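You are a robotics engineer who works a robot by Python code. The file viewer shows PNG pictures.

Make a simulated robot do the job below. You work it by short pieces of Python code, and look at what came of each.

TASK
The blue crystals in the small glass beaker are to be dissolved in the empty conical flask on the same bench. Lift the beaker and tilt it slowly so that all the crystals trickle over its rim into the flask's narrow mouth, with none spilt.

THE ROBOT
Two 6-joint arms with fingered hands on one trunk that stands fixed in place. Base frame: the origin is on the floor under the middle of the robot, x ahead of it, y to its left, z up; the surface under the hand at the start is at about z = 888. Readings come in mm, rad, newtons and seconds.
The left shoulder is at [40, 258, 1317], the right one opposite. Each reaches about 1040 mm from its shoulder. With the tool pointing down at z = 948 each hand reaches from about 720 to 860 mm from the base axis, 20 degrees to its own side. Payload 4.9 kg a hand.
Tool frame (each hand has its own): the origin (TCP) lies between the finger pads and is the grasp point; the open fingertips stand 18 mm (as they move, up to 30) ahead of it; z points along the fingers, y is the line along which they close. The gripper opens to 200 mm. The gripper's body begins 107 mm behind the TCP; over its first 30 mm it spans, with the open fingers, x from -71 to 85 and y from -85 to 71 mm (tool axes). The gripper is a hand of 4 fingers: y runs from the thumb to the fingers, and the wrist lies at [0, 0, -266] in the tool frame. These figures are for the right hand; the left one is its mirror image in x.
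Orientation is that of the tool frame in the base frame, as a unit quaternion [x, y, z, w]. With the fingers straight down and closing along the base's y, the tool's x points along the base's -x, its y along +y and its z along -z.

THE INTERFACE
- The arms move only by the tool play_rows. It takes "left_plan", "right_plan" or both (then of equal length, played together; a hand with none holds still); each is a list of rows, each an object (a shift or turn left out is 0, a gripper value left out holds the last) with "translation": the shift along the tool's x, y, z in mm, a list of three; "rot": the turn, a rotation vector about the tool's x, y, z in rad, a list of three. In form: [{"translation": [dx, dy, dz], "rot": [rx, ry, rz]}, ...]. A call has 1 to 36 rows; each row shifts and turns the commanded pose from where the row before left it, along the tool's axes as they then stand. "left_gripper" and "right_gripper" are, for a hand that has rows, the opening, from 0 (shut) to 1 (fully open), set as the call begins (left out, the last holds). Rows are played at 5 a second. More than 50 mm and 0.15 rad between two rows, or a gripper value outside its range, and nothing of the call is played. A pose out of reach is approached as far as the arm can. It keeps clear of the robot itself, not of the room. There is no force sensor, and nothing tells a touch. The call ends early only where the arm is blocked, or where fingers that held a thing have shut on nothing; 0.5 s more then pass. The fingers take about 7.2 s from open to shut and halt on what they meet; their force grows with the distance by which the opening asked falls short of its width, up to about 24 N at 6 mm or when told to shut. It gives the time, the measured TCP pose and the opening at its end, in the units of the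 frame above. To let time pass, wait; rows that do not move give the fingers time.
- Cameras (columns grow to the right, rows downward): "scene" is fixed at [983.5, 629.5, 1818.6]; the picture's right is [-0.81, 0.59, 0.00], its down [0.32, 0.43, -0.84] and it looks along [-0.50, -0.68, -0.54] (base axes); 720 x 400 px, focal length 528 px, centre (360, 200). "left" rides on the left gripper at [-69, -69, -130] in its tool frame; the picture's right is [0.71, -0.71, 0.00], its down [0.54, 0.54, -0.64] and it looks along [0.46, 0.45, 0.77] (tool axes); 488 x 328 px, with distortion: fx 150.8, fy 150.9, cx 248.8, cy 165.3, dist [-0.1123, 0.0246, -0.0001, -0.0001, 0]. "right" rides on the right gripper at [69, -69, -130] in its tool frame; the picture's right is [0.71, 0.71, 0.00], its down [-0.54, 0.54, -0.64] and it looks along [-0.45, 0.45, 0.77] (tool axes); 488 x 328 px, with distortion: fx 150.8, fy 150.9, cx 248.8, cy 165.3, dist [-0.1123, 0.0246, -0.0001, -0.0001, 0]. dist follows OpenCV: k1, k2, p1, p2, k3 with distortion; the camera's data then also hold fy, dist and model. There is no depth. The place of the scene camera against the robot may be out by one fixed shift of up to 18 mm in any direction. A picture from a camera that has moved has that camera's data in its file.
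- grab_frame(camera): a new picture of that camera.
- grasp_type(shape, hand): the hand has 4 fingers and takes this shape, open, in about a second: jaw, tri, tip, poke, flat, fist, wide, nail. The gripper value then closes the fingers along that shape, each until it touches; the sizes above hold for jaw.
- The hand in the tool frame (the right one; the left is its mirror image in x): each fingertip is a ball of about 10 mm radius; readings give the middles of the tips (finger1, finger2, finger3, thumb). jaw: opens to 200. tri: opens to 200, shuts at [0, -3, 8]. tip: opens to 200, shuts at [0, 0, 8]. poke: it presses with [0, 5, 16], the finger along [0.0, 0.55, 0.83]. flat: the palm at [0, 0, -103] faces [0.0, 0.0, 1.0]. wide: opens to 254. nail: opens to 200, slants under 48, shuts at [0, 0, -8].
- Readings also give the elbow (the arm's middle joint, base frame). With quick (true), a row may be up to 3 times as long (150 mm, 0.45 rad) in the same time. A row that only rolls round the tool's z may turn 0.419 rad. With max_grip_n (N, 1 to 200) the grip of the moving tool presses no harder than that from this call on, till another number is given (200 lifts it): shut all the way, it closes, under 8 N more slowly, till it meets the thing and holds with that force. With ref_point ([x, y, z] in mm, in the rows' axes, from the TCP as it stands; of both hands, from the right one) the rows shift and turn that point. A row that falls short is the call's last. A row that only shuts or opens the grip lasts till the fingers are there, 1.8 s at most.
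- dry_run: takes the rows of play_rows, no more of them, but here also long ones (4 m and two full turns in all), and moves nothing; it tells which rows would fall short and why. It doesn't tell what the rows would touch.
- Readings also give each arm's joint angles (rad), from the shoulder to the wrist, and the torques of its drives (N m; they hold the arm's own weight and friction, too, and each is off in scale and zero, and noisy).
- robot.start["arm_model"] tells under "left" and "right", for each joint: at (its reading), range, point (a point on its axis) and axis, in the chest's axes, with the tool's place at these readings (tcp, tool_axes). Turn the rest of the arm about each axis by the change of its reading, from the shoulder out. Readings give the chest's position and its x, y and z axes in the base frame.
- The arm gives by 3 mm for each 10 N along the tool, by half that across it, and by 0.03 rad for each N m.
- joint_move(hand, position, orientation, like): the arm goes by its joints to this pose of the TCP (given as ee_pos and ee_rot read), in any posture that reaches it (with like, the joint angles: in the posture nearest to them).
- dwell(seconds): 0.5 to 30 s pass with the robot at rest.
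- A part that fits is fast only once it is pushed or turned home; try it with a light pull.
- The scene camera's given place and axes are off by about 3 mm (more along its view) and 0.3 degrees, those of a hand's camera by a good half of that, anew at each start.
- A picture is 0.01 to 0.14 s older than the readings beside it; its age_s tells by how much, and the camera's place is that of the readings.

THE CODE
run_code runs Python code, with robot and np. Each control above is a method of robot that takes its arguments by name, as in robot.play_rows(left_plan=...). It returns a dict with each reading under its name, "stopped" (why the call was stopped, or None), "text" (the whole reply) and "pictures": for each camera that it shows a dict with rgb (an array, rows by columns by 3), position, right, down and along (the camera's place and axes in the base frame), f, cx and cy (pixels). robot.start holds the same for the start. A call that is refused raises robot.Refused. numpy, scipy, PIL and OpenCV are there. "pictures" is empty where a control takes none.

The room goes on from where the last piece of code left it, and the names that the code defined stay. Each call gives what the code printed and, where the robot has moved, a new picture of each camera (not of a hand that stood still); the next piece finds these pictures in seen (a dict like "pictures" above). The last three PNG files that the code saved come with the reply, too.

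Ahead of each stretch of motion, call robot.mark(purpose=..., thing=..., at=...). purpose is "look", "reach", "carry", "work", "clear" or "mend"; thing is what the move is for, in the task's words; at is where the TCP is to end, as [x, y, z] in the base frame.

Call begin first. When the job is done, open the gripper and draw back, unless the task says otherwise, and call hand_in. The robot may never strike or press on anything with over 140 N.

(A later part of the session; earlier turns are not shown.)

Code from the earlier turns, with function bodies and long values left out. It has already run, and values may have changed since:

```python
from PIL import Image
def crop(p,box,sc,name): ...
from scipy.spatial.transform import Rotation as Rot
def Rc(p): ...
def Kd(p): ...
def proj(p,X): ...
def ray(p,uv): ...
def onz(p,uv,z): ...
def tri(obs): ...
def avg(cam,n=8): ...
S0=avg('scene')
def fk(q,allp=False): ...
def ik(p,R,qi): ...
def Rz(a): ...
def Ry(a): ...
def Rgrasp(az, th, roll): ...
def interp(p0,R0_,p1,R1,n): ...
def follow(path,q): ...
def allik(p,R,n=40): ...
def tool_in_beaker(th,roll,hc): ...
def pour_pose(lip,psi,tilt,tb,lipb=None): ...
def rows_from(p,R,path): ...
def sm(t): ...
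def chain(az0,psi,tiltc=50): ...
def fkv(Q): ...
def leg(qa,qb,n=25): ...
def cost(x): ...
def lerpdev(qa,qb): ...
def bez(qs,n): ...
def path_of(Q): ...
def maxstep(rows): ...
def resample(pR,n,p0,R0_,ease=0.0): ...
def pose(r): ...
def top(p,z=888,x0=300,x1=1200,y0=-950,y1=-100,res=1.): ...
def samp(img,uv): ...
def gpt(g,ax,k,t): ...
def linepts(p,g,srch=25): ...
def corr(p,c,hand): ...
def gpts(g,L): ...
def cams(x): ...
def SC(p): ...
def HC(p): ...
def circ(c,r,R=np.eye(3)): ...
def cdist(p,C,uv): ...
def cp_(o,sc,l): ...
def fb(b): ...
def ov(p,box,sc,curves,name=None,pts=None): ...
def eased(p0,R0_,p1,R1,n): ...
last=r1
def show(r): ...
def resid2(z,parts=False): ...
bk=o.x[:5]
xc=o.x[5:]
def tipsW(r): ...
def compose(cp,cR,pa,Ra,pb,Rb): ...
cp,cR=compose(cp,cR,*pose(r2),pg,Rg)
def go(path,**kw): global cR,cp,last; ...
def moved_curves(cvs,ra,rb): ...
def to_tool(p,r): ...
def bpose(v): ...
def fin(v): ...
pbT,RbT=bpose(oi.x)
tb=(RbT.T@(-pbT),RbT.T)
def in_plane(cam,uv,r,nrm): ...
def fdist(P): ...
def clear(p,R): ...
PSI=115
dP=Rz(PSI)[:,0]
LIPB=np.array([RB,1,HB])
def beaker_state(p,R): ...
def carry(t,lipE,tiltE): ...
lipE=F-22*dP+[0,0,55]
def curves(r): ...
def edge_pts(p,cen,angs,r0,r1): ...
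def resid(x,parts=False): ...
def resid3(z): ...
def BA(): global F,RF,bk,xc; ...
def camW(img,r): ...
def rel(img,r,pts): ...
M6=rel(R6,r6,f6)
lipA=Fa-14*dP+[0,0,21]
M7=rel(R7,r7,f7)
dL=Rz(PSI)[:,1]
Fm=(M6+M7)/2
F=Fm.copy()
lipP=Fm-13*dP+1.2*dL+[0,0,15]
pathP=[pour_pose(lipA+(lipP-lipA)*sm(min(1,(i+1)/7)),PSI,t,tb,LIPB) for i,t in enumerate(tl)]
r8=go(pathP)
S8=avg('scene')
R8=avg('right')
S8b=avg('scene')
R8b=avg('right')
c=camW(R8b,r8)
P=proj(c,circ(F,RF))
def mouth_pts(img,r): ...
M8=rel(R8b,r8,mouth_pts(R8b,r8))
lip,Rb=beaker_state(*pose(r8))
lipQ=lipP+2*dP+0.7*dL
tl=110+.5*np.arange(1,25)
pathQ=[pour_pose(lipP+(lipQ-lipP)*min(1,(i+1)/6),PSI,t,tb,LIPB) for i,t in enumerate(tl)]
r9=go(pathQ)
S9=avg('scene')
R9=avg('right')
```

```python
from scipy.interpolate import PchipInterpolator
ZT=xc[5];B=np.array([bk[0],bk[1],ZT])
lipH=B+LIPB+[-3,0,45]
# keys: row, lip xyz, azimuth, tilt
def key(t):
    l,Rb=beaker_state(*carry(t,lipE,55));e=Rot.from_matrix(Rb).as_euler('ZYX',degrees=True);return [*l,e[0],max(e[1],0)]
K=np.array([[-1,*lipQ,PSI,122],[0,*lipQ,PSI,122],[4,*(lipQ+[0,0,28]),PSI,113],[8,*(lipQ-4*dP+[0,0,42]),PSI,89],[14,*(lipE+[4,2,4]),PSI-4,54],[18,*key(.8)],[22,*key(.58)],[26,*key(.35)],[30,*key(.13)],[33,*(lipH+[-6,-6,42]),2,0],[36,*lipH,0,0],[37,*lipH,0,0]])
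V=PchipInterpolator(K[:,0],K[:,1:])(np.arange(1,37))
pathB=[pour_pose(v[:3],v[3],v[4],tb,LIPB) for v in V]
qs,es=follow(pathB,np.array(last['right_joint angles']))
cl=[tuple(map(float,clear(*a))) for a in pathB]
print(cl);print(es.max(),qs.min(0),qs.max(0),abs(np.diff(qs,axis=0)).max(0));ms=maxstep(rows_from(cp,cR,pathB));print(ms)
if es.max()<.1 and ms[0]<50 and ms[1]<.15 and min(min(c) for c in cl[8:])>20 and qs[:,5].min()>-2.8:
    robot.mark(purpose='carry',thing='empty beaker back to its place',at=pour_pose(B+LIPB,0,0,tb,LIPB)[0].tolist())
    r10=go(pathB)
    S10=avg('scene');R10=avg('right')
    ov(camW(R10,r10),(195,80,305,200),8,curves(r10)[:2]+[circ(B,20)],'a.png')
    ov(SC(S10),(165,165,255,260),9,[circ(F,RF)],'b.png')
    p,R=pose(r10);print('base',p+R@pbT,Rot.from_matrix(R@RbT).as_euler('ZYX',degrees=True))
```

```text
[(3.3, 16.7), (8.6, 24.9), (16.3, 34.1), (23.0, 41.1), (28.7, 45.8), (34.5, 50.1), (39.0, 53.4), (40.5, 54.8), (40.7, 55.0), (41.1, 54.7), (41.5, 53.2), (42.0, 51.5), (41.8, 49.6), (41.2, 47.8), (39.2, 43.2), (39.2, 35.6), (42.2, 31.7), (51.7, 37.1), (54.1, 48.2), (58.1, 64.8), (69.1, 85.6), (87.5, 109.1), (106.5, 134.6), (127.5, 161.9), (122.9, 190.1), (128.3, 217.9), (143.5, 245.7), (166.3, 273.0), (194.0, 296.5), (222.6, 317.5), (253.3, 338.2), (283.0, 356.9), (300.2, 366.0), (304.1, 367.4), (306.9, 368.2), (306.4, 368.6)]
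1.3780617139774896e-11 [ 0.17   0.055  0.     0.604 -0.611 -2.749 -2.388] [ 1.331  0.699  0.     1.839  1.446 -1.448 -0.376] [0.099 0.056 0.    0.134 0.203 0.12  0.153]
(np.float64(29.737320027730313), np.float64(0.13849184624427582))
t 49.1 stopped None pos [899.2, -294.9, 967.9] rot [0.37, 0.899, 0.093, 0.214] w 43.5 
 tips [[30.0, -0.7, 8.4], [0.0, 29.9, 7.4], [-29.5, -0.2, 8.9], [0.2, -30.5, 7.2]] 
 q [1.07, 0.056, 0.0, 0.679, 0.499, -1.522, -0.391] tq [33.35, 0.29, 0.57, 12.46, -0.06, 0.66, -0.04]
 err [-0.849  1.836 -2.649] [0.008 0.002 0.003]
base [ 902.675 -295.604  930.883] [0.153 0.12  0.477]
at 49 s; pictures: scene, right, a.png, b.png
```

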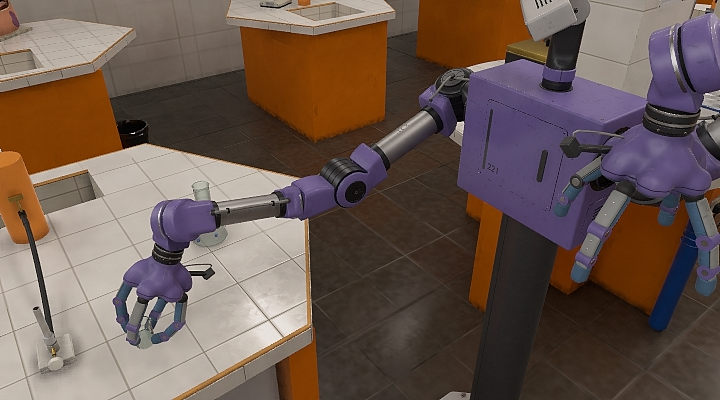

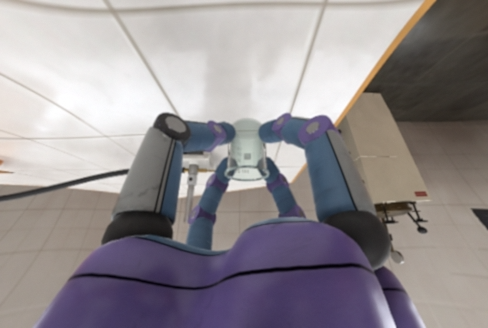

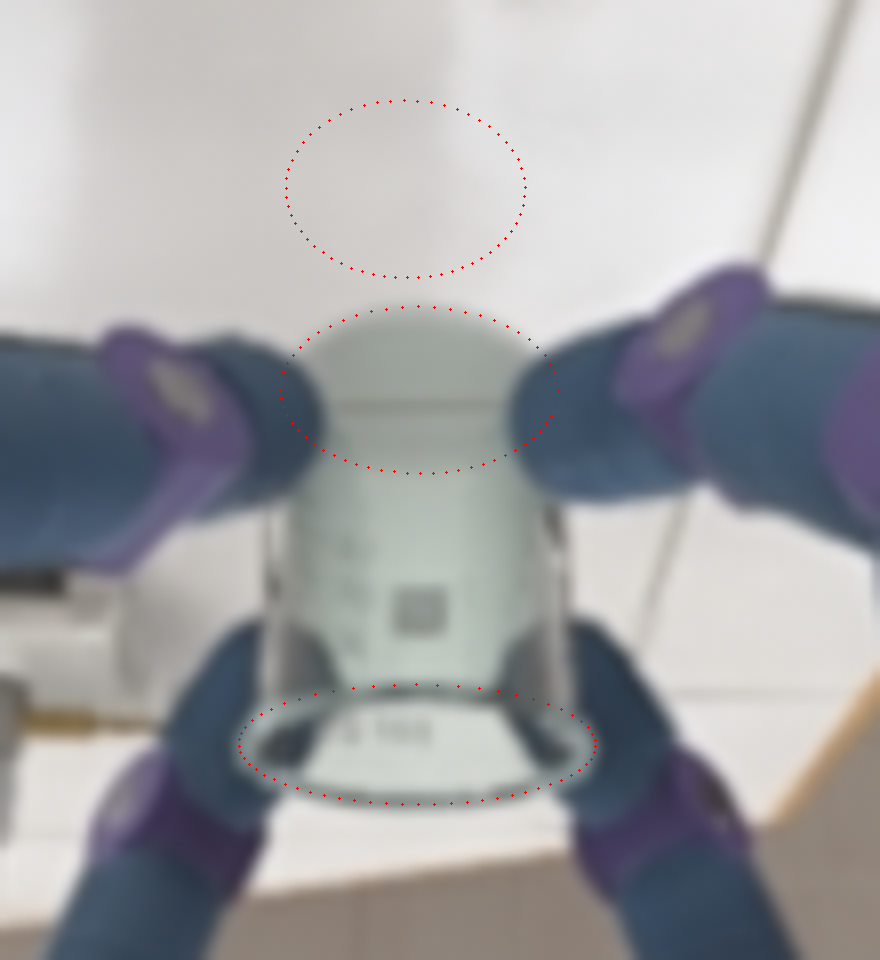

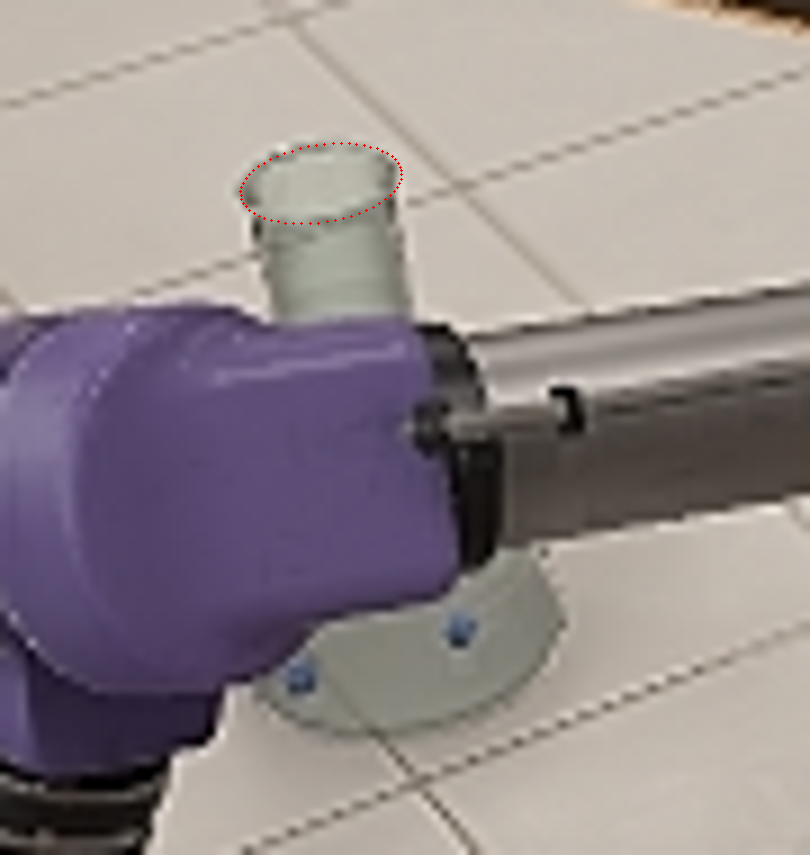

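```python
pd,Rd=pour_pose(B+LIPB+[0,0,0.6],0,0,tb,LIPB)
w=np.array([4,8,10,9,6,3.5,2,1.2,.7]);ts=np.cumsum(w)/w.sum()
robot.mark(purpose='carry',thing='empty beaker back to its place',at=pd.tolist())
r11=go([(cp+(pd-cp)*t,Rd) for t in ts])
p,R=pose(r11);print('base',p+R@pbT,Rot.from_matrix(R@RbT).as_euler('ZYX',degrees=True),ZT)
S11=avg('scene');R11=avg('right')
ov(camW(R11,r11),(195,80,305,200),8,curves(r11)[:2],'a.png')
ov(SC(S11),(100,290,200,390),9,[circ(B+[0,0,2],20)],'b.png')
```

```text
t 51.2 stopped None pos [903.1, -295.5, 925.6] rot [0.37, 0.899, 0.091, 0.217] w 42.6 
 tips [[30.7, 0.3, 8.6], [0.0, 29.9, 7.4], [-29.3, -0.6, 8.1], [0.4, -30.7, 8.1]] 
 q [1.07, 0.052, 0.0, 0.569, 0.44, -1.375, -0.45] tq [33.04, 0.95, 0.88, 12.89, -0.05, 0.6, -0.03]
 err [ 0.051  1.236 -0.549] [ 0.003 -0.002  0.001]
base [ 906.718 -296.424  888.602] [ 0.072 -0.104  0.144] 888.5471233634015
at 51 s; pictures: scene, right, a.png, b.png
```

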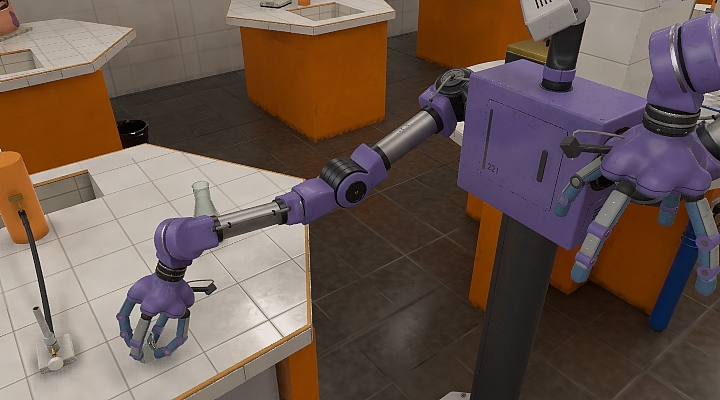

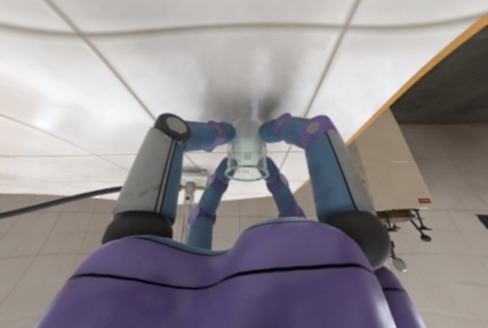

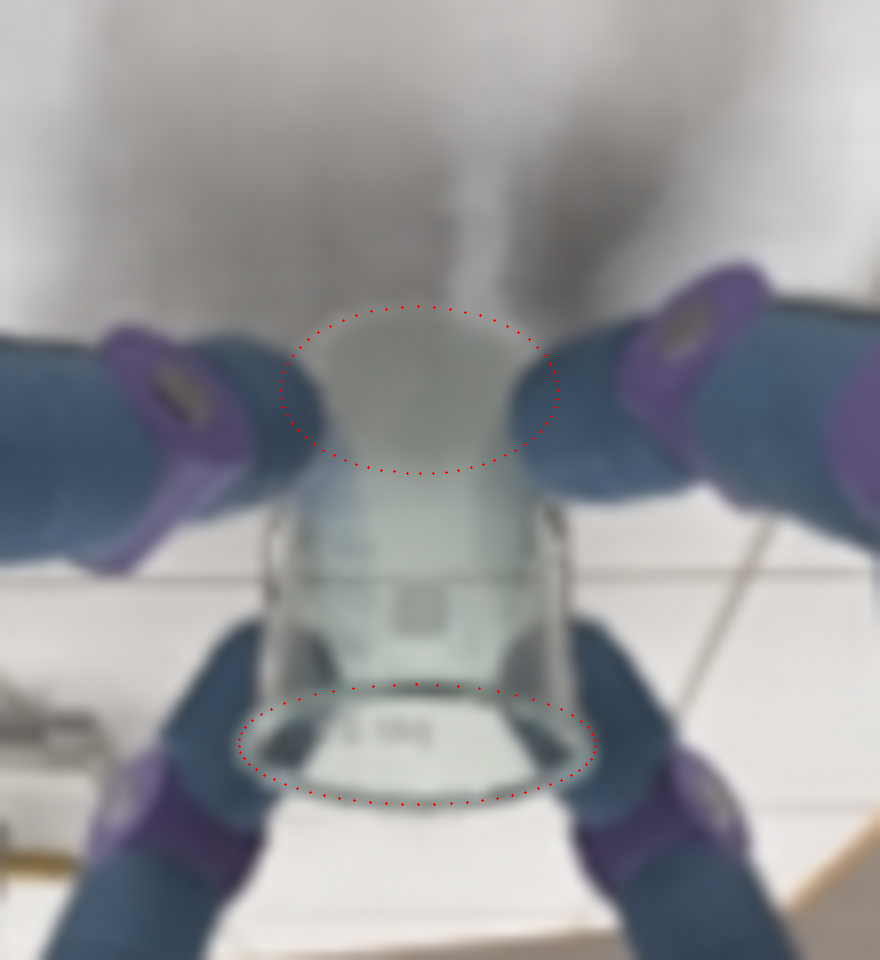

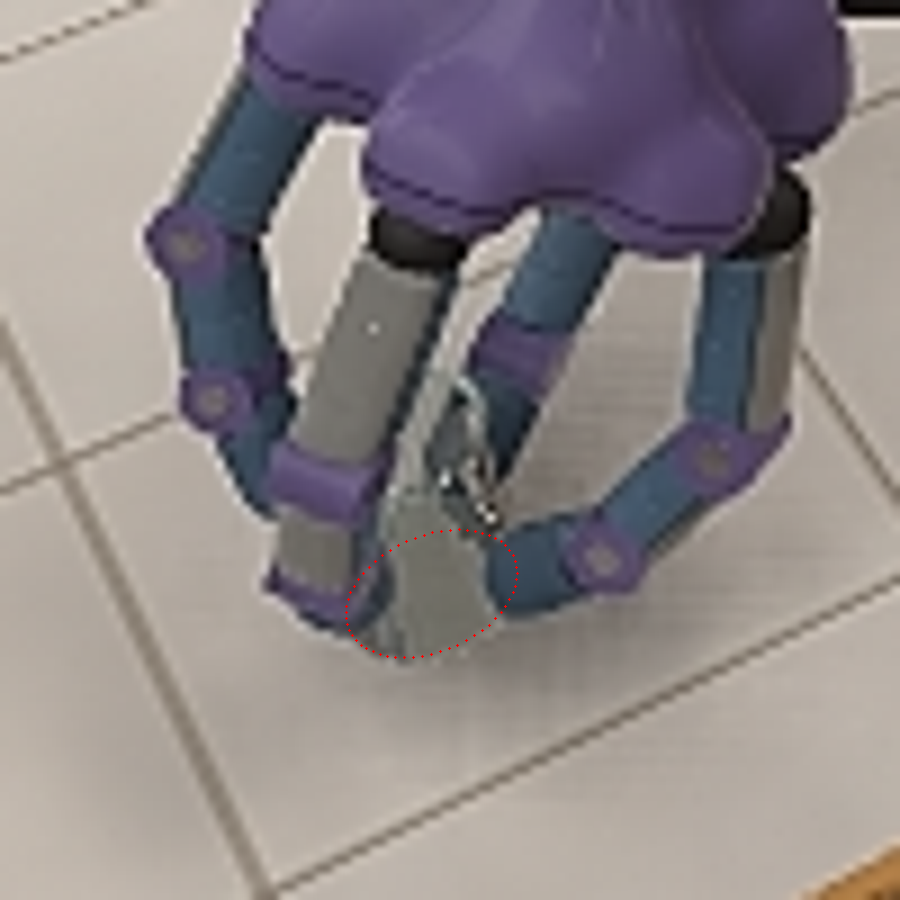

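```python
endp=np.array([760,-296,1140.]);endR=Rgrasp(0,50,-45)
robot.mark(purpose='clear',thing='small glass beaker',at=endp.tolist())
r12=go([(cp,cR)],right_gripper=0.36)
print(np.linalg.norm((tipsW(r12)-[906.7,-296.4,0])[:,:2],axis=1),tipsW(r12)[:,2]-ZT)
if r12['right_grip_width']>66:
    Kp=np.array([[-1,*cp,0],[0,*cp,0],[5,*(cp+[0,0,65]),0],[9,*(cp+[-50,0,150]),.45],[14,*endp,1],[15,*endp,1]])
    V=PchipInterpolator(Kp[:,0],Kp[:,1:])(np.arange(1,15));rv=Rot.from_matrix(endR@cR.T).as_rotvec()
    r13=go([(v[:3],Rot.from_rotvec(rv*v[3]).as_matrix()@cR) for v in V],right_gripper=0.7)
    S13=avg('scene');R13=avg('right')
    crop(S13,(0,120,360,400),4,'a.png')
    Image.fromarray(np.hstack([ov(SC(q_),(115,315,175,375),9,[]) for q_ in (S0,S13)])).save('b.png')
    Image.fromarray(np.hstack([ov(SC(q_),(175,170,245,260),8,[]) for q_ in (S0,S13)])).save('c.png')
```

```text
t 52.4 stopped None pos [903.2, -295.4, 925.8] rot [0.37, 0.899, 0.091, 0.217] w 72.9 
 tips [[45.2, -0.1, 8.5], [0.0, 45.7, 7.7], [-44.9, 0.4, 8.0], [0.0, -46.5, 8.3]] 
 q [1.07, 0.052, 0.0, 0.569, 0.44, -1.375, -0.45] tq [32.71, 0.21, 0.63, 12.53, -0.1, 0.67, 0.0]
 err [ 0.151  1.336 -0.349] [ 0.003 -0.002  0.001]
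[43.285 44.021 41.814 43.029] [15.076 45.214 44.756 14.803]
t 55.7 stopped None pos [761.1, -294.6, 1137.3] rot [0.359, 0.868, 0.133, 0.317] w 138.7 
 tips [[78.2, -0.9, 7.4], [0.2, 78.0, 7.8], [-79.0, 0.6, 8.1], [-0.1, -79.6, 8.5]] 
 q [0.714, 0.11, 0.0, 1.726, 0.867, -2.159, -0.014] tq [25.73, 1.22, 0.46, 8.93, -0.27, 0.59, 0.01]
 err [ 1.1  1.4 -2.7] [ 0.003 -0.004  0.002]
at 56 s; pictures: scene, right, a.png, b.png, c.png
```

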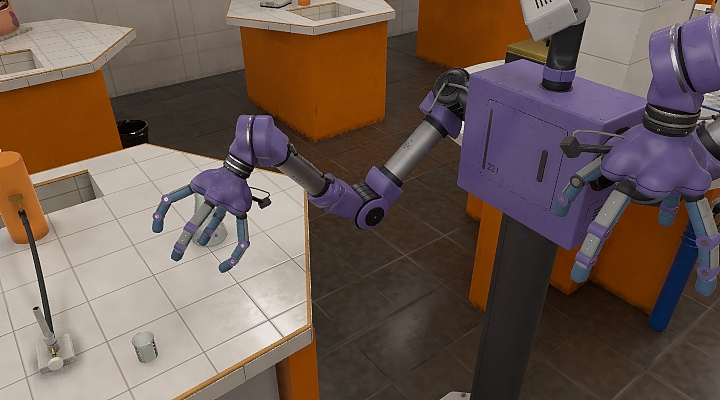

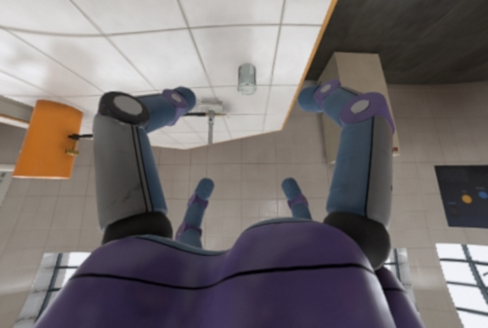

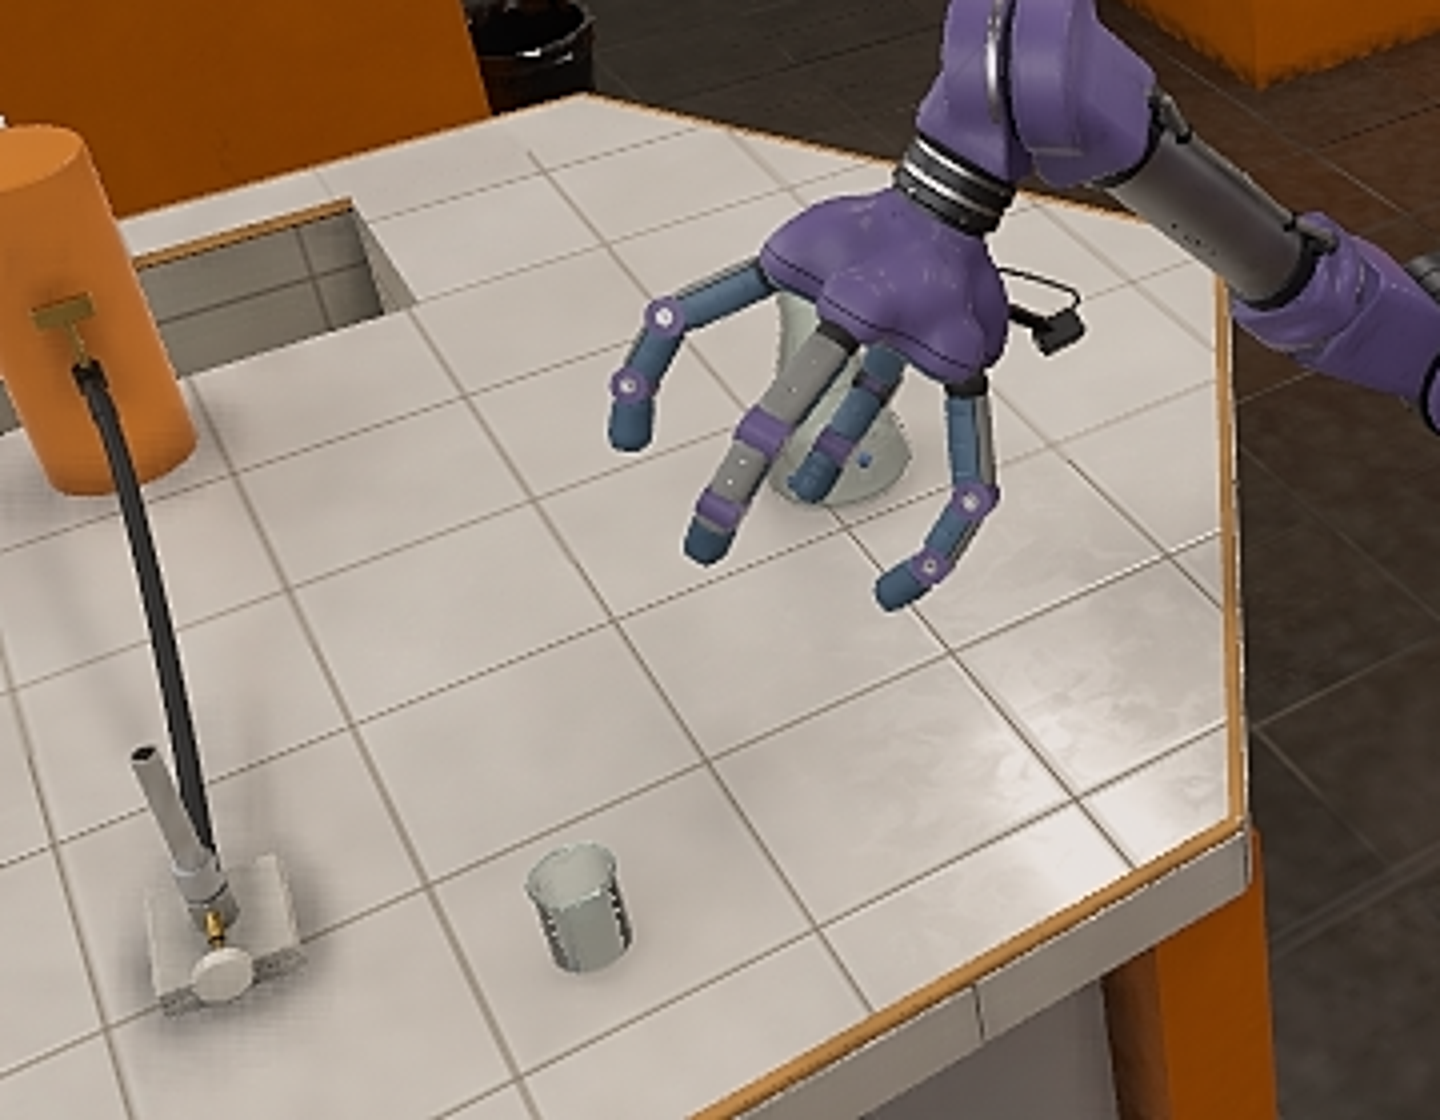

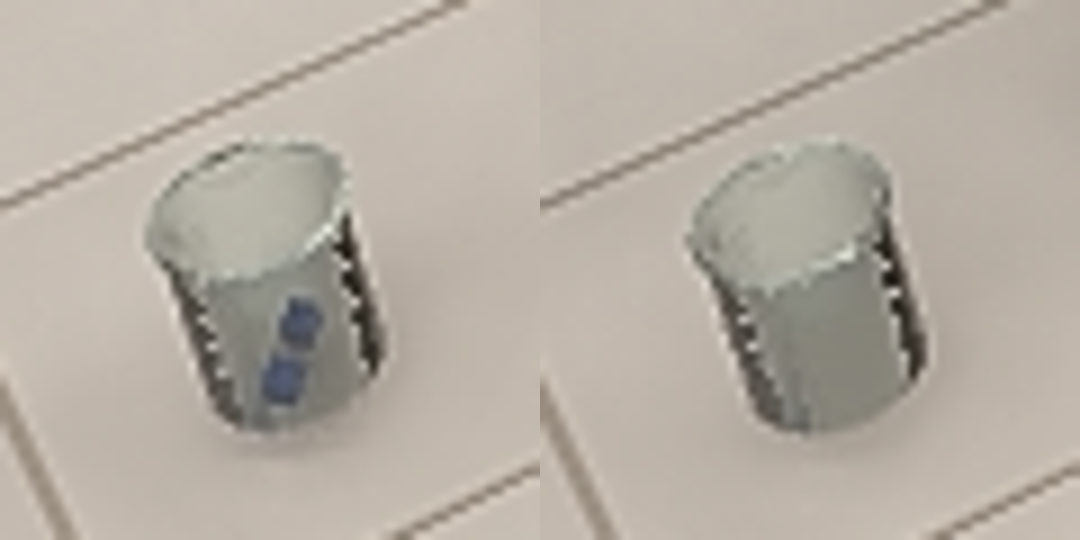

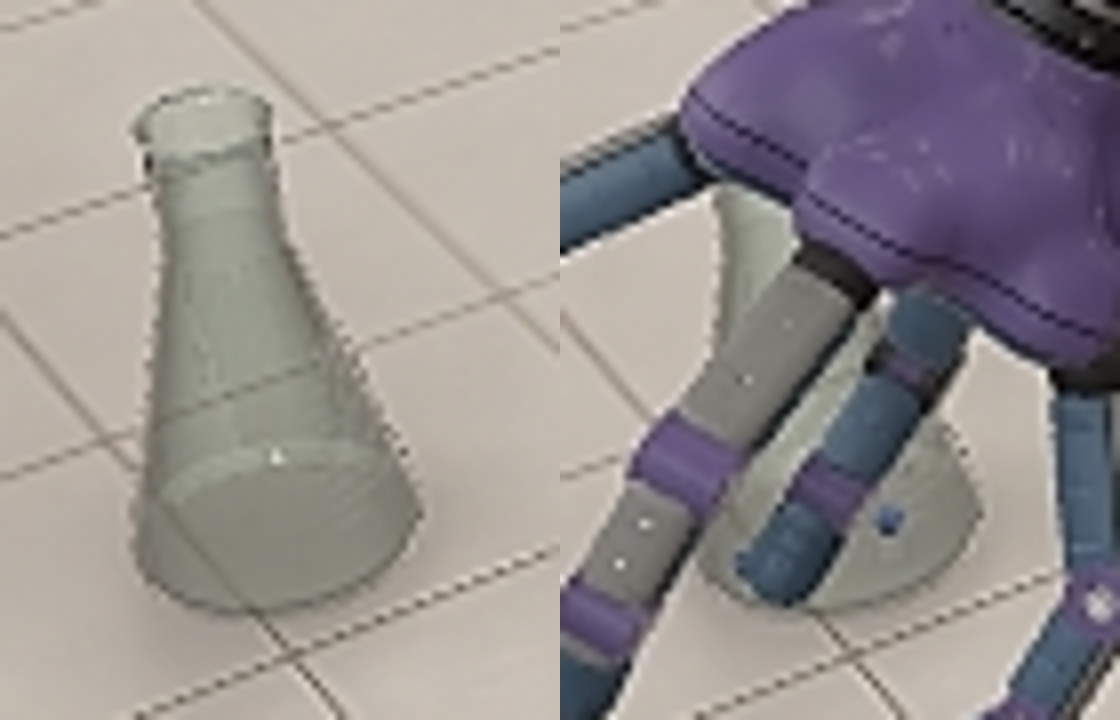

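Request:
hand_in()

```text
Handed in.
```

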